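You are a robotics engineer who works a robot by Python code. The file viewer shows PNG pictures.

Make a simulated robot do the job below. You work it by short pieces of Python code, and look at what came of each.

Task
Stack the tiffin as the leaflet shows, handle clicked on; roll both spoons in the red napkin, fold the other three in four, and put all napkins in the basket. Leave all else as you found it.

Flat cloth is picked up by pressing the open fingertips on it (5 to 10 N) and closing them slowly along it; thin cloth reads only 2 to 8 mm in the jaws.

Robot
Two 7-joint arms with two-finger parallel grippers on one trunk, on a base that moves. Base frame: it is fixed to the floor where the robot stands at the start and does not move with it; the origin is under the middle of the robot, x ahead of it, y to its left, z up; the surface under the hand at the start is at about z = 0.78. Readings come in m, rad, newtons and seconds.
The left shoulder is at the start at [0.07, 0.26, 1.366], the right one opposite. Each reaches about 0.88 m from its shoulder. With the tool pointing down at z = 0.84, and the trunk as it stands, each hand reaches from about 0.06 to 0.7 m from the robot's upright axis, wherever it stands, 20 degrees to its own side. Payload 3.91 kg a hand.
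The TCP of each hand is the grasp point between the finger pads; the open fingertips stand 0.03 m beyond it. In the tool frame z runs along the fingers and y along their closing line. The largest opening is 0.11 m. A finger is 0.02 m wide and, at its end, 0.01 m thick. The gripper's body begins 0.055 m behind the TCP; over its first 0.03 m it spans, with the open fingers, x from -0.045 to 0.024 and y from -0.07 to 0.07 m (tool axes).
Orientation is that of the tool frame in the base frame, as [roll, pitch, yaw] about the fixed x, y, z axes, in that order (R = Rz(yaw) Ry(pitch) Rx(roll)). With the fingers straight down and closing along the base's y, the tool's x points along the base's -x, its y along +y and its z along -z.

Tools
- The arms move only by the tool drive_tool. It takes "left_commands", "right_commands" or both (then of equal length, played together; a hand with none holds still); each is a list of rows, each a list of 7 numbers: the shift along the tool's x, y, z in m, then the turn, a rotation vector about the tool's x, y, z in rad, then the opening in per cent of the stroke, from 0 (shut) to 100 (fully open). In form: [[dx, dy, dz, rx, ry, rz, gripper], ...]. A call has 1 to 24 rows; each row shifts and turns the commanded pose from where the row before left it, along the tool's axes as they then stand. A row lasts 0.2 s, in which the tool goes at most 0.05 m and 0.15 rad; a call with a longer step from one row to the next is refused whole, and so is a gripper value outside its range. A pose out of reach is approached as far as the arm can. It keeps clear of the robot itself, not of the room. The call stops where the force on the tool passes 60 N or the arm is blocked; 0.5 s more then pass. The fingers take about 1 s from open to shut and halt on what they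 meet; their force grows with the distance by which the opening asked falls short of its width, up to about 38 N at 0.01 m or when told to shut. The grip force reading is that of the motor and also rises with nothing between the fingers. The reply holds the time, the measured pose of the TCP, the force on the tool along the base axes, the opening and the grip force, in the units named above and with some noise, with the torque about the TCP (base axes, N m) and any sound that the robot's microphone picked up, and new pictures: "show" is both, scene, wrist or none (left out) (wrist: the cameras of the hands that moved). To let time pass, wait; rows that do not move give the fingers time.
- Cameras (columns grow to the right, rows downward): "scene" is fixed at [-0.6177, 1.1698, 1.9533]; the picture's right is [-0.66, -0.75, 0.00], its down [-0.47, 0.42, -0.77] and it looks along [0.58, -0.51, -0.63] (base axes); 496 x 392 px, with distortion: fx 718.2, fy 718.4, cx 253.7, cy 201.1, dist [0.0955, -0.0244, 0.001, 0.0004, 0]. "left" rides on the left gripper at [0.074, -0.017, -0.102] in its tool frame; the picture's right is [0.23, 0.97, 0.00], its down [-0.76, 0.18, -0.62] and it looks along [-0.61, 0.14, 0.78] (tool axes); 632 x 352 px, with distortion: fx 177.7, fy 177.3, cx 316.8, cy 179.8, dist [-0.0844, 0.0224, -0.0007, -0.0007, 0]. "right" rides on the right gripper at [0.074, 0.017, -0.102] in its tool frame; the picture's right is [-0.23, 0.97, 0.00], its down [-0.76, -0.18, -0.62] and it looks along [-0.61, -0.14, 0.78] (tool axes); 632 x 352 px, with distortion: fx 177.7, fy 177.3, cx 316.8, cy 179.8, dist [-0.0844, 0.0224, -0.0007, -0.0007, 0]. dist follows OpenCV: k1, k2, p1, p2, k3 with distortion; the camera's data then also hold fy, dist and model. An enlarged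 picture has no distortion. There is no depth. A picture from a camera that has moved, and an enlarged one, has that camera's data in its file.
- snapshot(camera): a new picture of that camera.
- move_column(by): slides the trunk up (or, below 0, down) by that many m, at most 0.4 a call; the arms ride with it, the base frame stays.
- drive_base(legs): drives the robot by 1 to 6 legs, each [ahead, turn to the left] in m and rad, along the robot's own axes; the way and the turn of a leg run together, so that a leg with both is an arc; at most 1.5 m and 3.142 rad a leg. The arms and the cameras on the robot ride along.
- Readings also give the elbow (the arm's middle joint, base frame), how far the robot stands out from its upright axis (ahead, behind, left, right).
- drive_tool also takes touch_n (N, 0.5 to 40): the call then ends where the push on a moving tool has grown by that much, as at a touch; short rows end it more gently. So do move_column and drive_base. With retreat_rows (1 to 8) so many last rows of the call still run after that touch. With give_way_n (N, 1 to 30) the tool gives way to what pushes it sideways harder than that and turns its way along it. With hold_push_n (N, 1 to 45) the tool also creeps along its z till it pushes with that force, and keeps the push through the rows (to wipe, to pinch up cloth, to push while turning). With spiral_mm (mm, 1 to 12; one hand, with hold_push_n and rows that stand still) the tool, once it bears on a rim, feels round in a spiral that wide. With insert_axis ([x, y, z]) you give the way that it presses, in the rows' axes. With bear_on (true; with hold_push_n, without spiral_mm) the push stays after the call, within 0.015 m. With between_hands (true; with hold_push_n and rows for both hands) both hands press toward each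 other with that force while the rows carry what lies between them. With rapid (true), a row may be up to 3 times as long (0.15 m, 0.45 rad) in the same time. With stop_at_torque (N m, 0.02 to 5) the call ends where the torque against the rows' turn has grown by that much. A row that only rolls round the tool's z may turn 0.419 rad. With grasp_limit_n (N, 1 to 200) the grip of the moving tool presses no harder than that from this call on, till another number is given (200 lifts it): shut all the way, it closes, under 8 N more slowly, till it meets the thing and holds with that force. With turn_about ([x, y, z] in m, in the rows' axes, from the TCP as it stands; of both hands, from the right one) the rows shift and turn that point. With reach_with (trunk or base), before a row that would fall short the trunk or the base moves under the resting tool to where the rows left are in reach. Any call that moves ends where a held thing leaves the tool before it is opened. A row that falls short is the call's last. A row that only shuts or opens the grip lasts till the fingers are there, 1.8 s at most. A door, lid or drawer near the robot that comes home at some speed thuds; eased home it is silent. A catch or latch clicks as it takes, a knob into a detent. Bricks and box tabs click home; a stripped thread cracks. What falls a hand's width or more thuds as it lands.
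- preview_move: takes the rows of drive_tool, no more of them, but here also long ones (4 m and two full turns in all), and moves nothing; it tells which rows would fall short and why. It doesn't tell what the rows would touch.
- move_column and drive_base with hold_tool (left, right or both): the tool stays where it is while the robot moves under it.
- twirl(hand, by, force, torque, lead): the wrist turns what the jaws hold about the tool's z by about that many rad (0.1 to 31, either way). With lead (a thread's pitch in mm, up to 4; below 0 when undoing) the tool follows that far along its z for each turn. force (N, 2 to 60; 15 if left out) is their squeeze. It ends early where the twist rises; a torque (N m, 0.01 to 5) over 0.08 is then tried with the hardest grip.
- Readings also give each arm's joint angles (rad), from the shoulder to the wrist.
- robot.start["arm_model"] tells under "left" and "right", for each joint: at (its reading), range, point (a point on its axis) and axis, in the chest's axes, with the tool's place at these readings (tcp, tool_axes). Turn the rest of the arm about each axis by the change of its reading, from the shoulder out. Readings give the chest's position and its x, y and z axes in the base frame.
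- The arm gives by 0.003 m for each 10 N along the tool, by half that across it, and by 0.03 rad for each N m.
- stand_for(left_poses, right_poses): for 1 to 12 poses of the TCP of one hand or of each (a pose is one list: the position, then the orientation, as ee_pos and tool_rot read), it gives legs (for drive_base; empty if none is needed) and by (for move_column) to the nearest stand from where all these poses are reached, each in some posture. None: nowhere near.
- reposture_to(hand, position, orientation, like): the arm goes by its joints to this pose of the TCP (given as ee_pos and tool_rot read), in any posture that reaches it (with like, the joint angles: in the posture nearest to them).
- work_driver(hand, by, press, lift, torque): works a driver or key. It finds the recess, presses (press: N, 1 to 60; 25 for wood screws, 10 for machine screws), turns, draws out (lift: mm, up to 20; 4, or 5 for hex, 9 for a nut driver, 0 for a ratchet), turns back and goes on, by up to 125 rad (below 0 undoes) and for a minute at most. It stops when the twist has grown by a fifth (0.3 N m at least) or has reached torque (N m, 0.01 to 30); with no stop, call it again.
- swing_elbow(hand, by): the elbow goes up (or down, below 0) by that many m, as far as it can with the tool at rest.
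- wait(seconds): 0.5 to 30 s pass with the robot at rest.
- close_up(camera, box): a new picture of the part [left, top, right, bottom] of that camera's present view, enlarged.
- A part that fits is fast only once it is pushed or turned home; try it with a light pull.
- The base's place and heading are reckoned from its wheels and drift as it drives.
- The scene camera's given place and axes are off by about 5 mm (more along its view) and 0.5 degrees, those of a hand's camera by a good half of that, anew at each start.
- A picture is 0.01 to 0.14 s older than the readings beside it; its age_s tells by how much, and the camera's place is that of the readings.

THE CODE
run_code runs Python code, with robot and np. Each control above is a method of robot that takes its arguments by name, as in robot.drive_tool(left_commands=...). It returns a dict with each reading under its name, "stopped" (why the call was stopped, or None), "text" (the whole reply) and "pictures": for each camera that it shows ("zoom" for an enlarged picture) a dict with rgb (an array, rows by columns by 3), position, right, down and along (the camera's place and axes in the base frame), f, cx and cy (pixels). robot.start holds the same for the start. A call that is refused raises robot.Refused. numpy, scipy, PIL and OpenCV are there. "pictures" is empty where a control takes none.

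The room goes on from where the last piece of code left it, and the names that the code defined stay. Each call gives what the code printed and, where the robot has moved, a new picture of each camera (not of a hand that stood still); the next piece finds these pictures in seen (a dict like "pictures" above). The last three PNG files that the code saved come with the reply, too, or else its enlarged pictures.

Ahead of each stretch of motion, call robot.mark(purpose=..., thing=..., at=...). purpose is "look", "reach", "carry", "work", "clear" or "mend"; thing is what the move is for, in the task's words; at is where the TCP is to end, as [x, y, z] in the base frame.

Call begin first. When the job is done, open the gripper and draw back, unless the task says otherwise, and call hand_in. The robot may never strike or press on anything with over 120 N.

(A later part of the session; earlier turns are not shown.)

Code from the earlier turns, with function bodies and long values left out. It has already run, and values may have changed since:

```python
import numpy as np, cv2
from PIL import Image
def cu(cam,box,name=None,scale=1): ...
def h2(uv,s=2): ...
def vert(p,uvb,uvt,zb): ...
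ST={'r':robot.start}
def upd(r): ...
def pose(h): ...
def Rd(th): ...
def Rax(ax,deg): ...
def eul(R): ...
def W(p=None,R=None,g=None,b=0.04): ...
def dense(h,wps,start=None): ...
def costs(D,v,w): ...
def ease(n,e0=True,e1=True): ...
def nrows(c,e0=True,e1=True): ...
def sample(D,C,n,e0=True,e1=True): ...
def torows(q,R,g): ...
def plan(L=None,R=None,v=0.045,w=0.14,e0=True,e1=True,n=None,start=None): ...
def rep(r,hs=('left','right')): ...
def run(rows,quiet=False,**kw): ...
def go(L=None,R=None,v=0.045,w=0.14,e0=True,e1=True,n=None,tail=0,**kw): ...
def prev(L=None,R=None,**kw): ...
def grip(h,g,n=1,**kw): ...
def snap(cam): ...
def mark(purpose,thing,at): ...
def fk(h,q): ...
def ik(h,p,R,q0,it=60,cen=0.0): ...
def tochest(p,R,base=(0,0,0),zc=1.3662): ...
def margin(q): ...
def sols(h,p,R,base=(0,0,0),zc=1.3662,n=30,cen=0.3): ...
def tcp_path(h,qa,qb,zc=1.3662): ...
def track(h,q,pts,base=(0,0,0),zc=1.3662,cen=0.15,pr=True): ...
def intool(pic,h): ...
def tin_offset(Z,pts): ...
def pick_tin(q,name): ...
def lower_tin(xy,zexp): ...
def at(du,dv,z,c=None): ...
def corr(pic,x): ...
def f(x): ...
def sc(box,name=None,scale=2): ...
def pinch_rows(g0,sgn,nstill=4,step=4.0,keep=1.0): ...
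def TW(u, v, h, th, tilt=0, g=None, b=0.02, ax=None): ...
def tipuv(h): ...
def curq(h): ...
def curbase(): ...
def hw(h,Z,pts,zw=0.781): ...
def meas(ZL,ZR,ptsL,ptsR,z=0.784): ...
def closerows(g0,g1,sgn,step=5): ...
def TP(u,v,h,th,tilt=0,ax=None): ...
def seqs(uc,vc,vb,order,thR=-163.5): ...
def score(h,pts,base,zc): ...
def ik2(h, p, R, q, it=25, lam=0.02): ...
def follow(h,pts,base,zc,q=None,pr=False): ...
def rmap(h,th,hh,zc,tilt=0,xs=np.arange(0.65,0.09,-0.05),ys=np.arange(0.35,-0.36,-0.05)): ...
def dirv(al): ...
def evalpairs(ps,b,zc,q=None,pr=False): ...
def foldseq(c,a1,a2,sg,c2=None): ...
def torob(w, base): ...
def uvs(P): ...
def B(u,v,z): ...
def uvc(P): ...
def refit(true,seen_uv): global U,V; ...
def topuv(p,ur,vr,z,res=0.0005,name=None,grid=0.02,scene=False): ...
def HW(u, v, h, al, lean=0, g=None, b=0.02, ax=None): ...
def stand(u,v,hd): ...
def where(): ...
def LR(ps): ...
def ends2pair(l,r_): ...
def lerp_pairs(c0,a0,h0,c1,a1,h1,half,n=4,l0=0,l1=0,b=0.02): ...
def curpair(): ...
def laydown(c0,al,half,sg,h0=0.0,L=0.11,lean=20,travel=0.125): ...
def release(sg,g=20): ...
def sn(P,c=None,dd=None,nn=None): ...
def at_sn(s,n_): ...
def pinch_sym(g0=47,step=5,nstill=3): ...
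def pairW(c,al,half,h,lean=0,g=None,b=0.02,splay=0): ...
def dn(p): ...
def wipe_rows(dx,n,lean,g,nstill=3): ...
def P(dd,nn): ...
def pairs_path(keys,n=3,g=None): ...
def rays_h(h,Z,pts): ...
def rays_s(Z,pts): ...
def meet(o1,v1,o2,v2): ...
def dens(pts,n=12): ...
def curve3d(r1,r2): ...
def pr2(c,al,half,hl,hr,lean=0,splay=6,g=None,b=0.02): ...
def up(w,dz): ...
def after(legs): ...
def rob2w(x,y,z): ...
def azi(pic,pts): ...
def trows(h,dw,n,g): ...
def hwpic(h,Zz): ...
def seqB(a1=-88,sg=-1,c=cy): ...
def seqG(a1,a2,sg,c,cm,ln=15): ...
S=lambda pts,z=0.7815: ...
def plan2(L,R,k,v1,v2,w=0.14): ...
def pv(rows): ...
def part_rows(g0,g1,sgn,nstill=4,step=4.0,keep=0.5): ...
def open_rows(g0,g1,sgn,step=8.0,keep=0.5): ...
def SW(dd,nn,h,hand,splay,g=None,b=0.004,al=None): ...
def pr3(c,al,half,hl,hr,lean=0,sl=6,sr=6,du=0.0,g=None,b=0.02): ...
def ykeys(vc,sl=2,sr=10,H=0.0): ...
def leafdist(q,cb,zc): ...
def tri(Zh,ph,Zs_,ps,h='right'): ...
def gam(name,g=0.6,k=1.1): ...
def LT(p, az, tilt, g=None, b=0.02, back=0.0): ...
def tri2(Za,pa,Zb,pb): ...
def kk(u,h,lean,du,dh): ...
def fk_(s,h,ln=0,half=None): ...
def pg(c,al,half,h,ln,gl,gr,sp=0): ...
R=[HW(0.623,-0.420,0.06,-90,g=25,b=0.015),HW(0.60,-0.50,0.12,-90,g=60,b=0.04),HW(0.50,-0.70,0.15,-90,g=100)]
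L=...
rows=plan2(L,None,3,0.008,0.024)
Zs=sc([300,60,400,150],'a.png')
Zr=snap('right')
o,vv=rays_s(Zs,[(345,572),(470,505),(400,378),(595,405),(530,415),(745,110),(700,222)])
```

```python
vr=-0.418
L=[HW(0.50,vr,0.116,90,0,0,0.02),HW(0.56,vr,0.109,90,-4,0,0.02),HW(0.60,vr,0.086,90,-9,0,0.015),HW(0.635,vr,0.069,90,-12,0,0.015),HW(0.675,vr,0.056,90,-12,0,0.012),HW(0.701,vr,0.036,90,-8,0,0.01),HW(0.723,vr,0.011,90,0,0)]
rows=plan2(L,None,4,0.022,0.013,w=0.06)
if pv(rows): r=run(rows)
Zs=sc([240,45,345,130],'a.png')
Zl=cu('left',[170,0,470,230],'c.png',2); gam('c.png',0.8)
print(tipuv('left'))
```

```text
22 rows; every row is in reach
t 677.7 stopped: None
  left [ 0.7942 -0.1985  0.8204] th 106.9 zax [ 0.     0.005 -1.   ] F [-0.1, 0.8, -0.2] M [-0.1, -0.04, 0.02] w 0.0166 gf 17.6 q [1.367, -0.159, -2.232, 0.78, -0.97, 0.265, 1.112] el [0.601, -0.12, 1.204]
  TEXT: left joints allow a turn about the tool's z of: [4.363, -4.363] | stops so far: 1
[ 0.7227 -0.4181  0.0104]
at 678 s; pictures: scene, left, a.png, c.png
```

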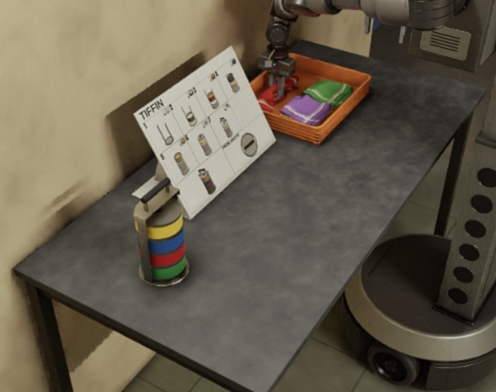

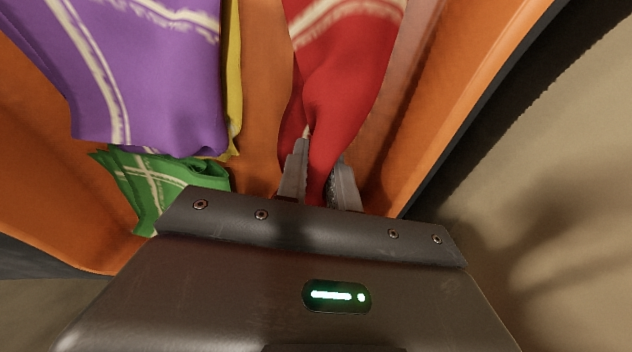

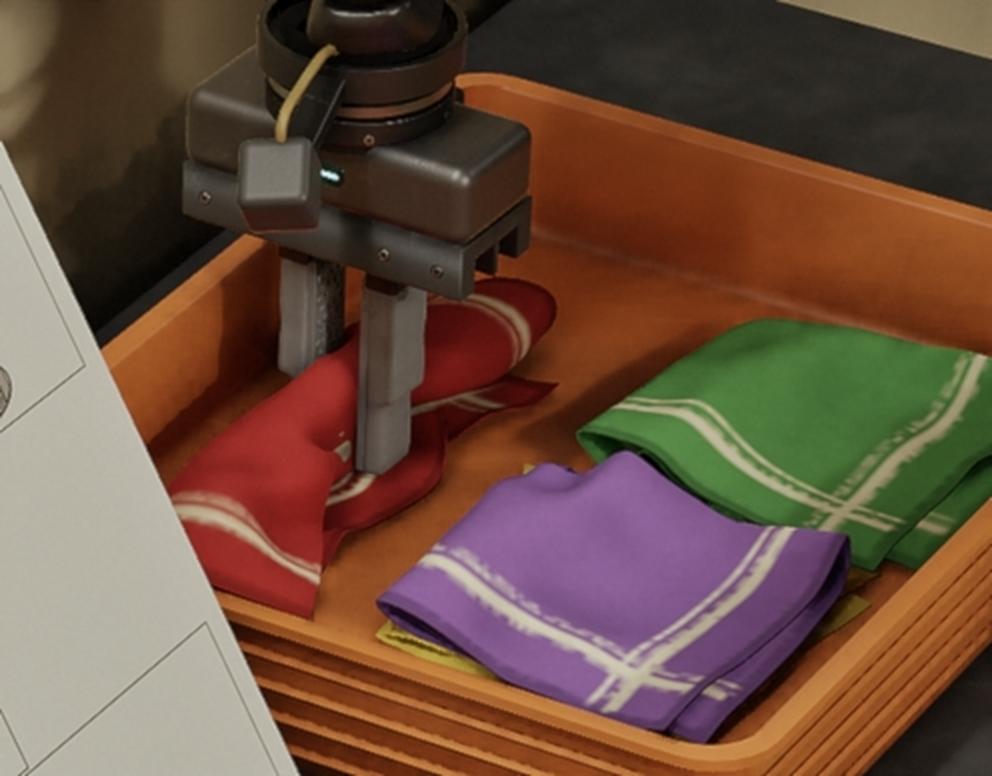

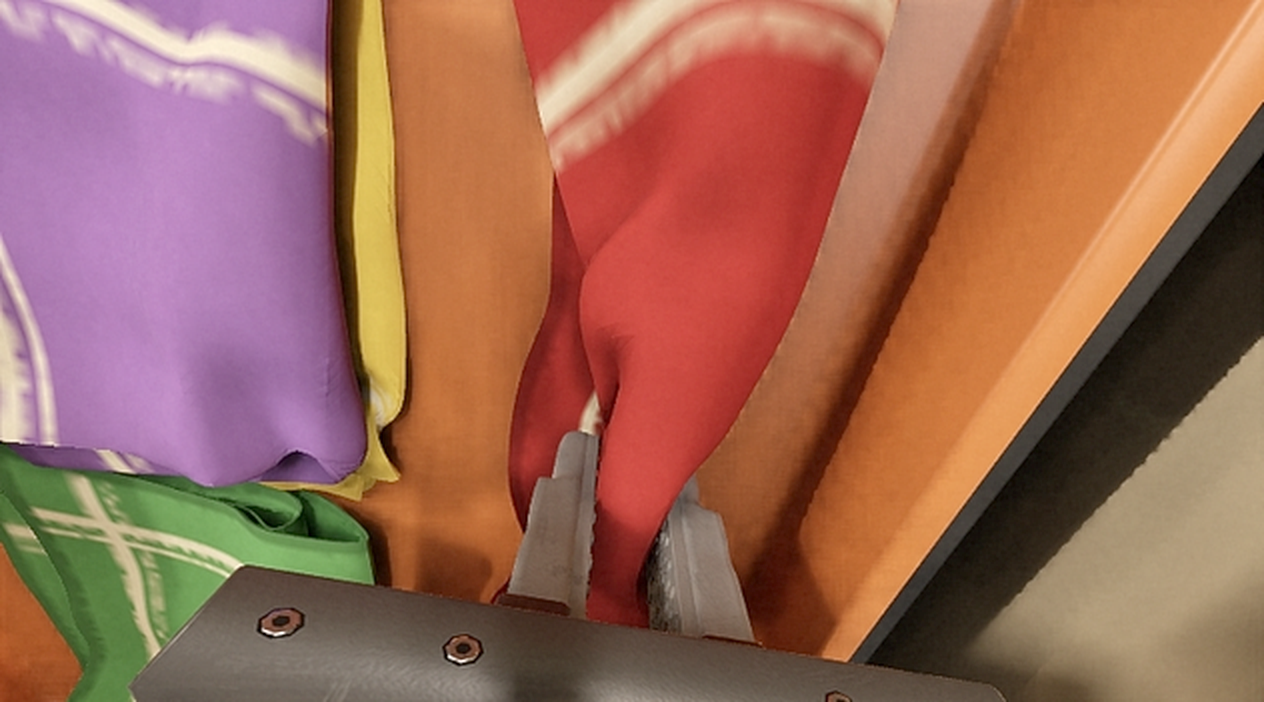

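```python
L=[HW(0.7227,vr,0.05,90,0,46,0.01),HW(0.715,vr,0.10,90,0,50)]
mark('clear','red napkin with the spoons',L[-1]['p'])
r=run({'left':[[0,0,0,0,0,0,g_] for g_ in (20,27,34,41,46,46)]},quiet=True)
r=run(plan(L,None,v=0.018))
Zs=sc([240,45,345,130],'a.png')
Zl=cu('left',[150,0,470,230],'c.png',2); gam('c.png',0.8)
print(tipuv('left'))
```

```text
t 686.1 stopped: None
  left [ 0.7875 -0.2008  0.9094] th 107.4 zax [ 0.     0.004 -1.   ] F [-0.1, 0.7, -0.4] M [-0.08, -0.04, 0.01] w 0.0533 gf 0.0 q [1.541, -0.052, -2.08, 1.082, -1.105, 0.201, 1.218] el [0.608, -0.079, 1.272]
  TEXT: left joints allow a turn about the tool's z of: [4.538, -2.094] | stops so far: 1
[ 0.7156 -0.4183  0.0994]
at 686 s; pictures: scene, left, a.png, c.png
```

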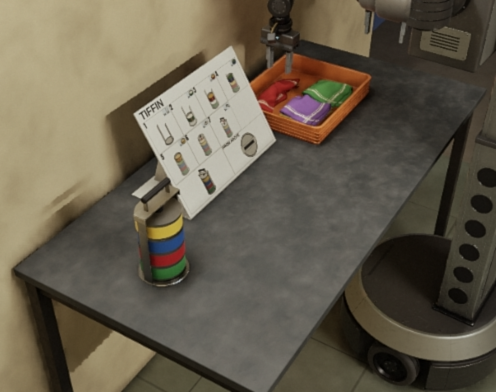

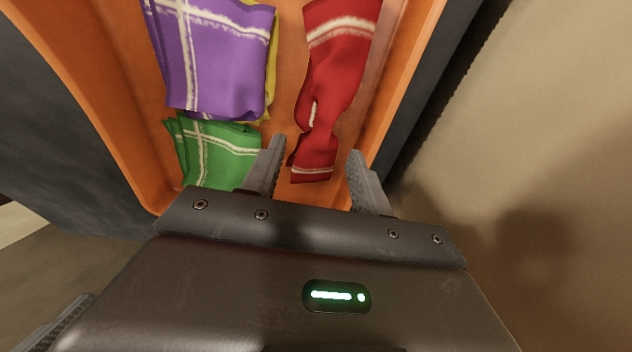

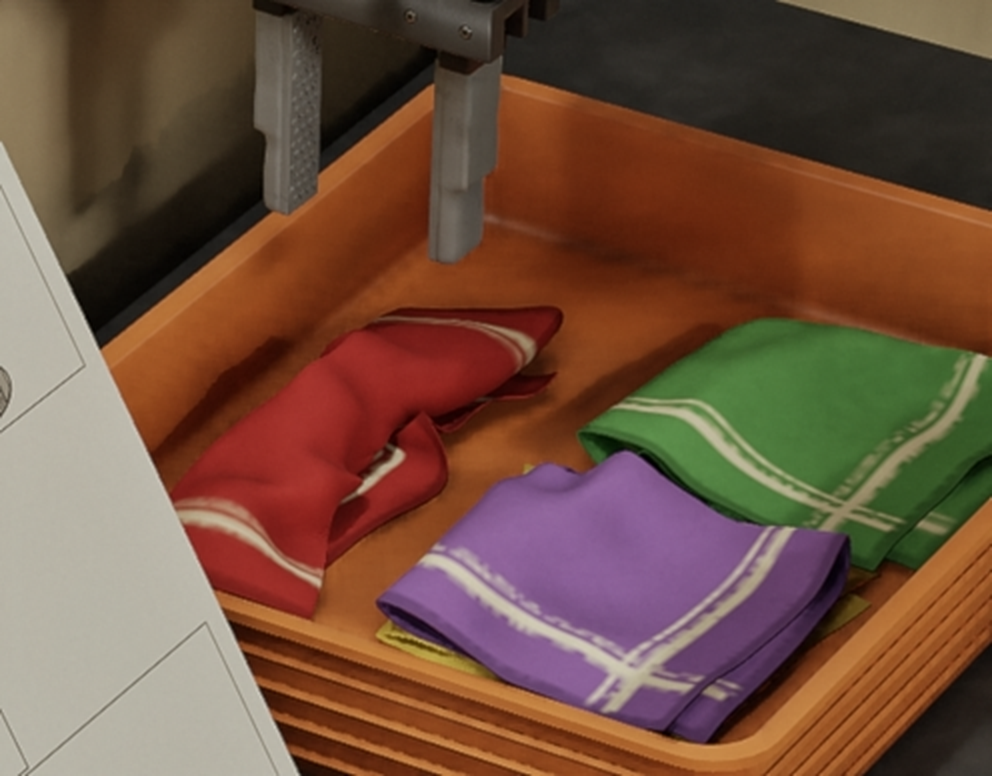

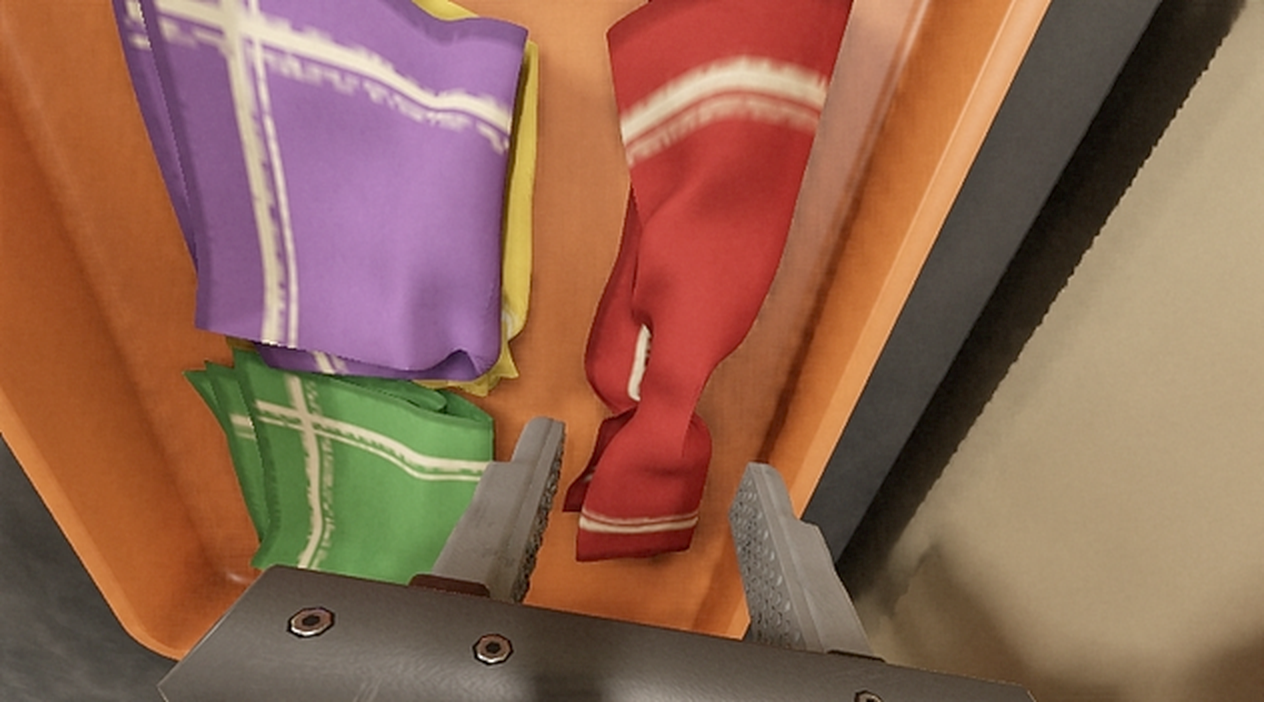

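```python
print('roll near',hw('left',Zl,[(607,35),(635,200),(586,350),(578,560)],0.797).round(3).tolist())
print('roll far',hw('left',Zl,[(845,30),(795,200),(715,370),(692,548)],0.797).round(3).tolist())
L=[HW(0.66,-0.40,0.15,90,0,75,0.04),HW(0.50,-0.35,0.17,90,0,100)]
rows=plan(L,None,v=0.035)
if pv(rows):
    mark('clear','basket',L[-1]['p']); r=run(rows)
Zs=sc([240,45,380,150],'a.png')
Zt=sc([105,165,235,295],'b.png')
Zl=cu('left',[250,0,560,230],'c.png',2); gam('c.png',0.8)
```

```text
roll near [[0.679, -0.321, 0.797], [0.695, -0.359, 0.797], [0.687, -0.414, 0.797], [0.7, -0.526, 0.797]]
roll far [[0.748, -0.304, 0.797], [0.75, -0.346, 0.797], [0.741, -0.409, 0.797], [0.759, -0.503, 0.797]]
9 rows; every row is in reach
t 688.3 stopped: None
  left [ 0.5607 -0.1974  0.9805] th 107.1 zax [ 0.    -0.002 -1.   ] F [-0.2, 1.0, -0.3] M [-0.11, -0.05, 0.01] w 0.1084 gf 0.1 q [1.681, 0.227, -1.953, 2.243, -1.22, -0.134, 1.993] el [0.578, 0.021, 1.33]
  TEXT: left joints allow a turn about the tool's z of: [4.887, -0.873] | stops so far: 1
at 688 s; pictures: scene, left, a.png, b.png, c.png
```

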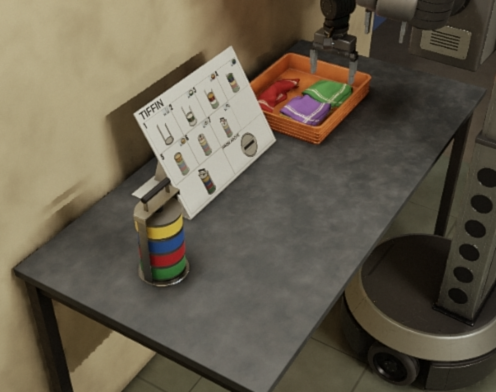

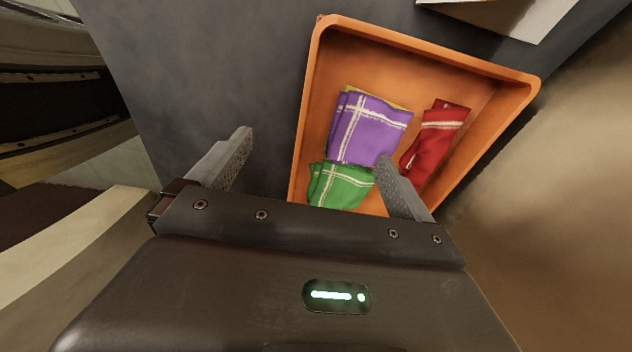

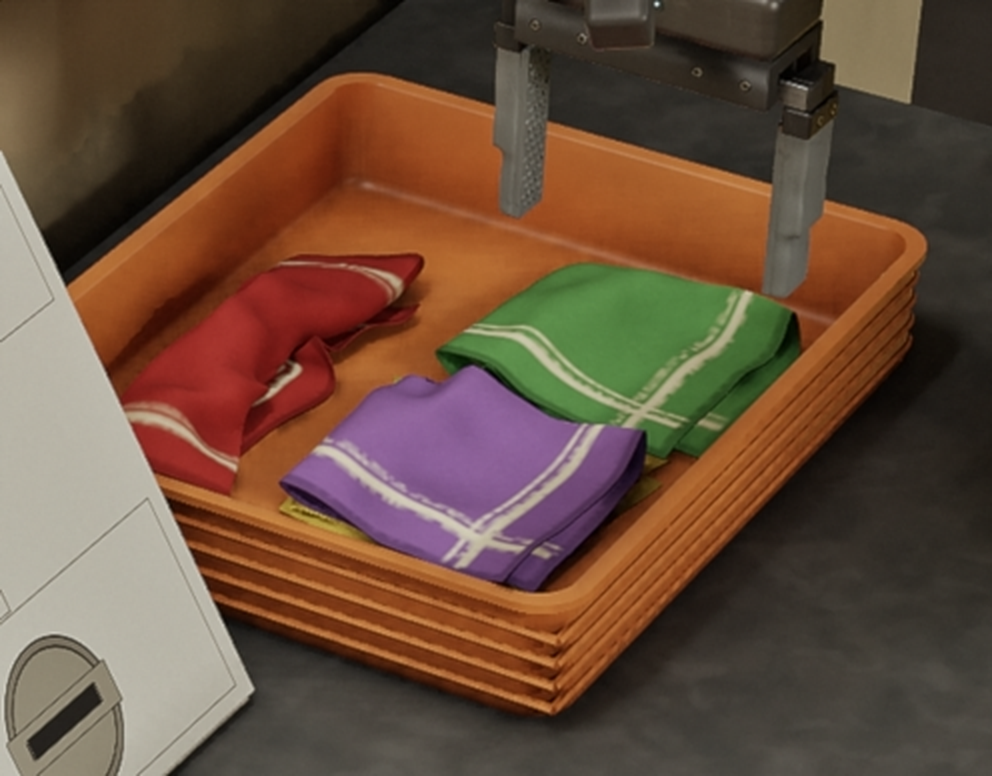

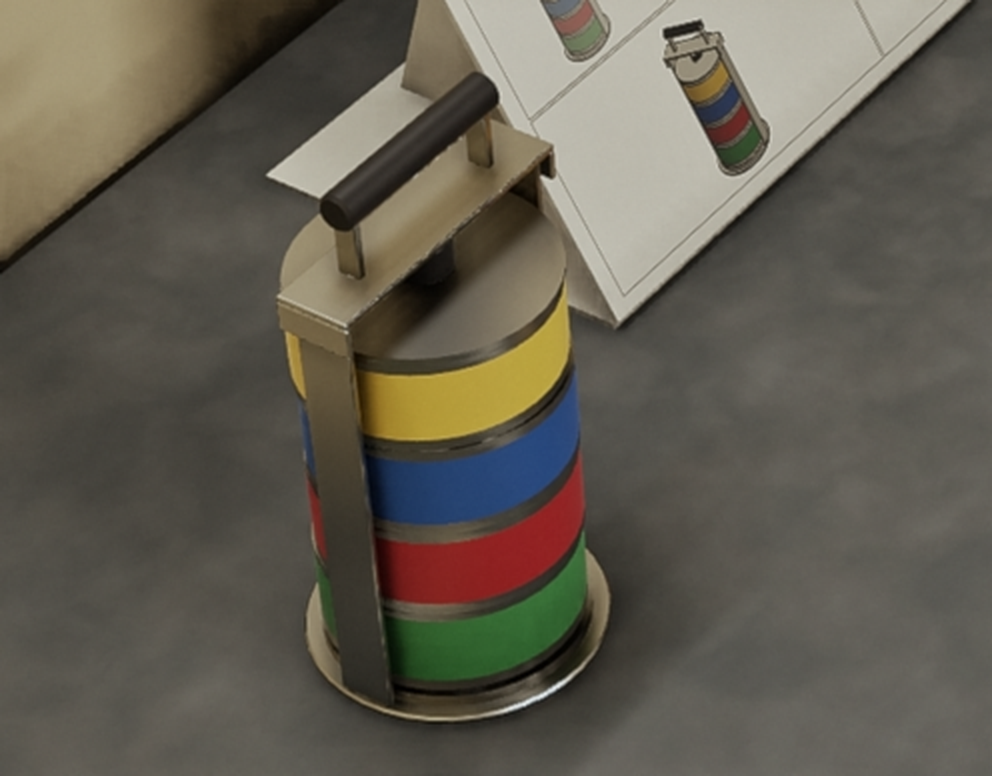

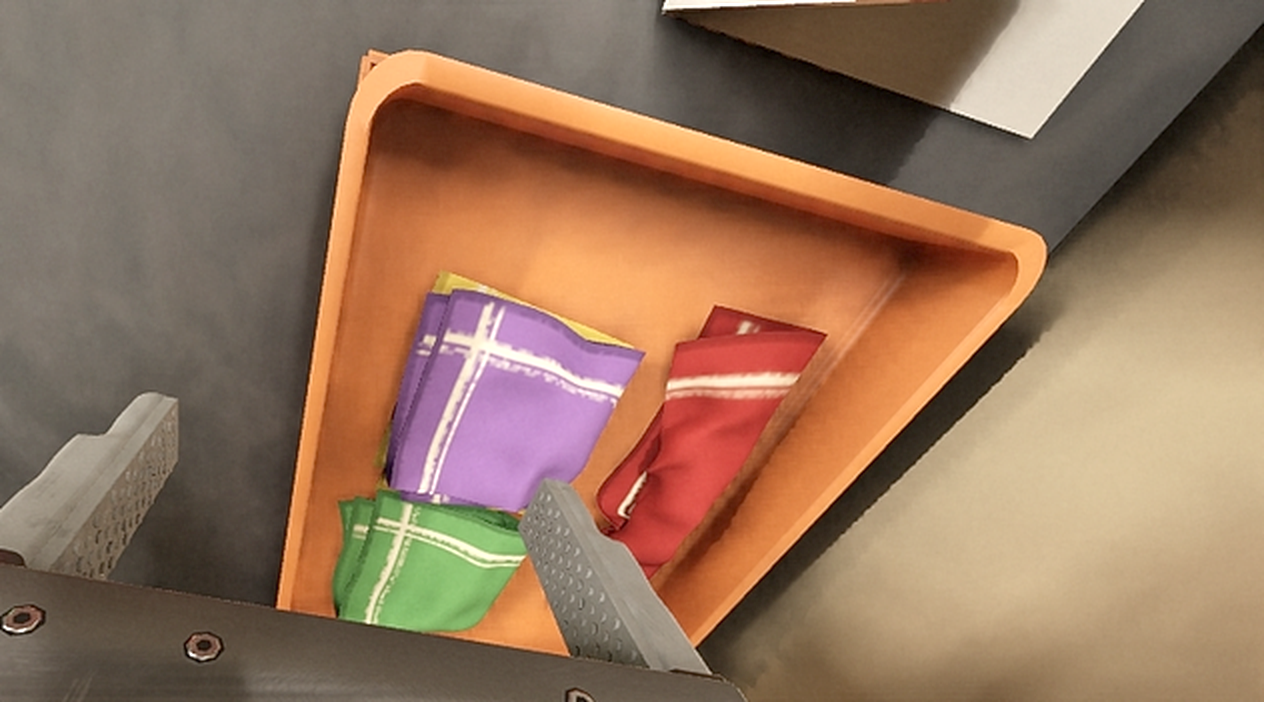

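```python
s0=robot.start['pictures']['scene']['rgb']; s1=snap('scene')['rgb']
Image.fromarray(np.hstack([s0,s1])).resize((1984,784),Image.LANCZOS).save('a.png')
Image.fromarray(((s0.astype(float)+s1)/2).astype(np.uint8)).resize((1240,980),Image.LANCZOS).save('b.png')
print(ST['r']['left_gripper_width'],ST['r']['right_gripper_width'],tipuv('left'),tipuv('right'))
```

```text
0.1084 0.1076 [ 0.4999 -0.3483  0.1705] [ 0.4982 -0.7001  0.149 ]
at 688 s; pictures: a.png, b.png
```

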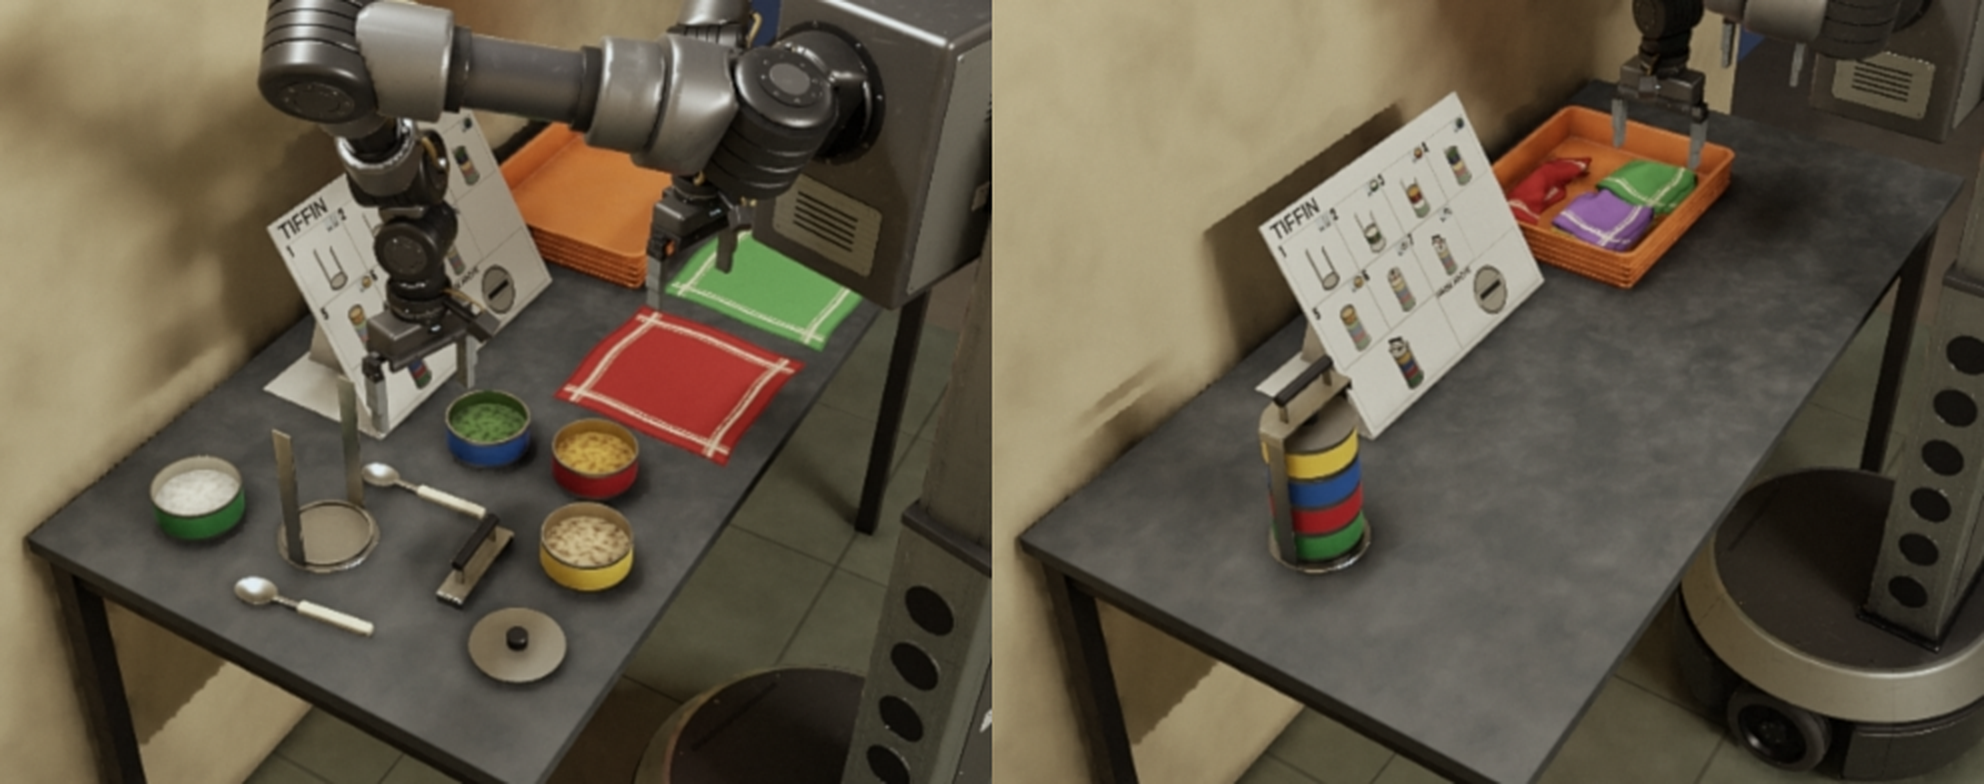

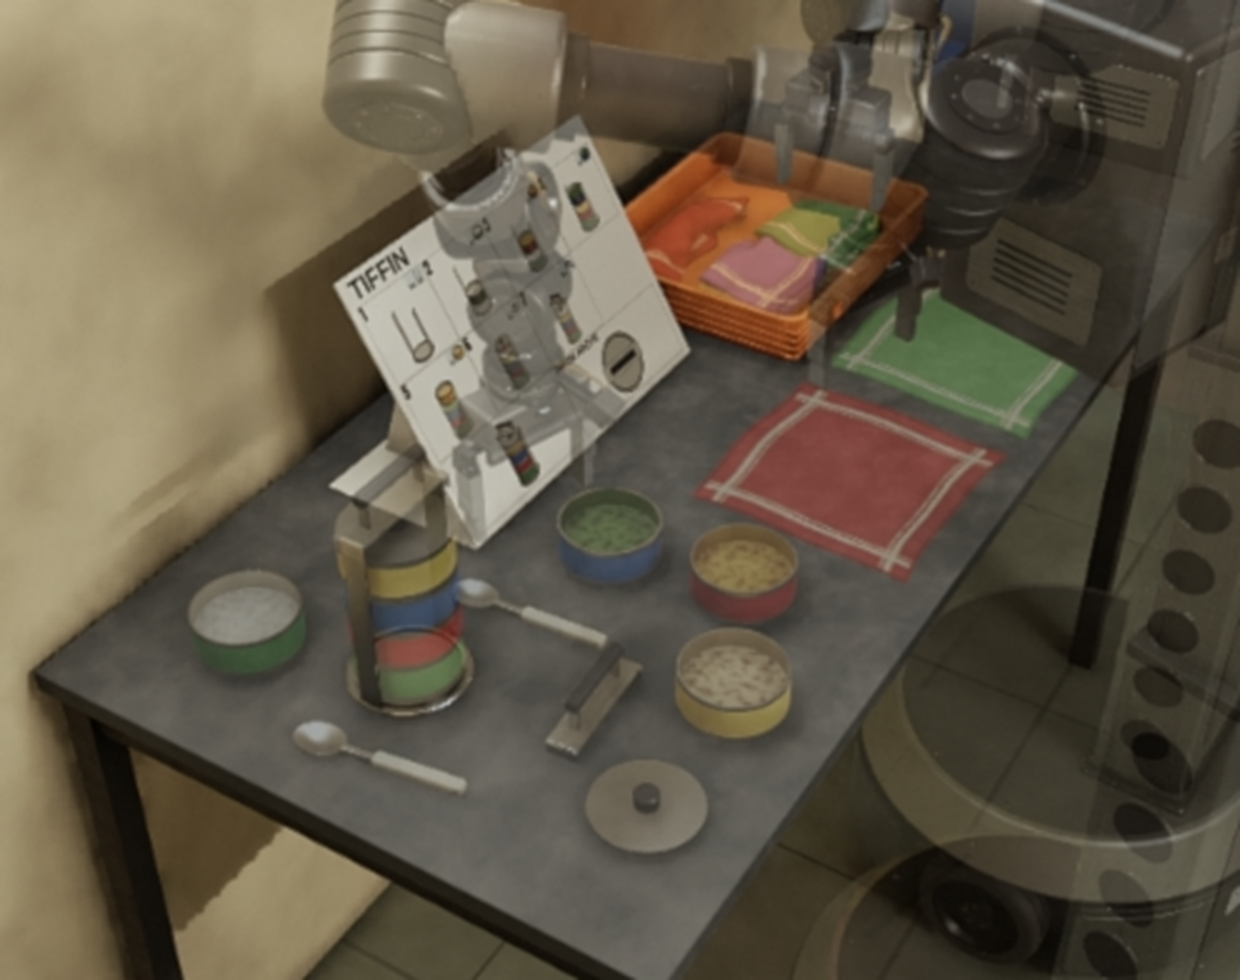

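Request:
hand_in()

```text
Handed in.
```

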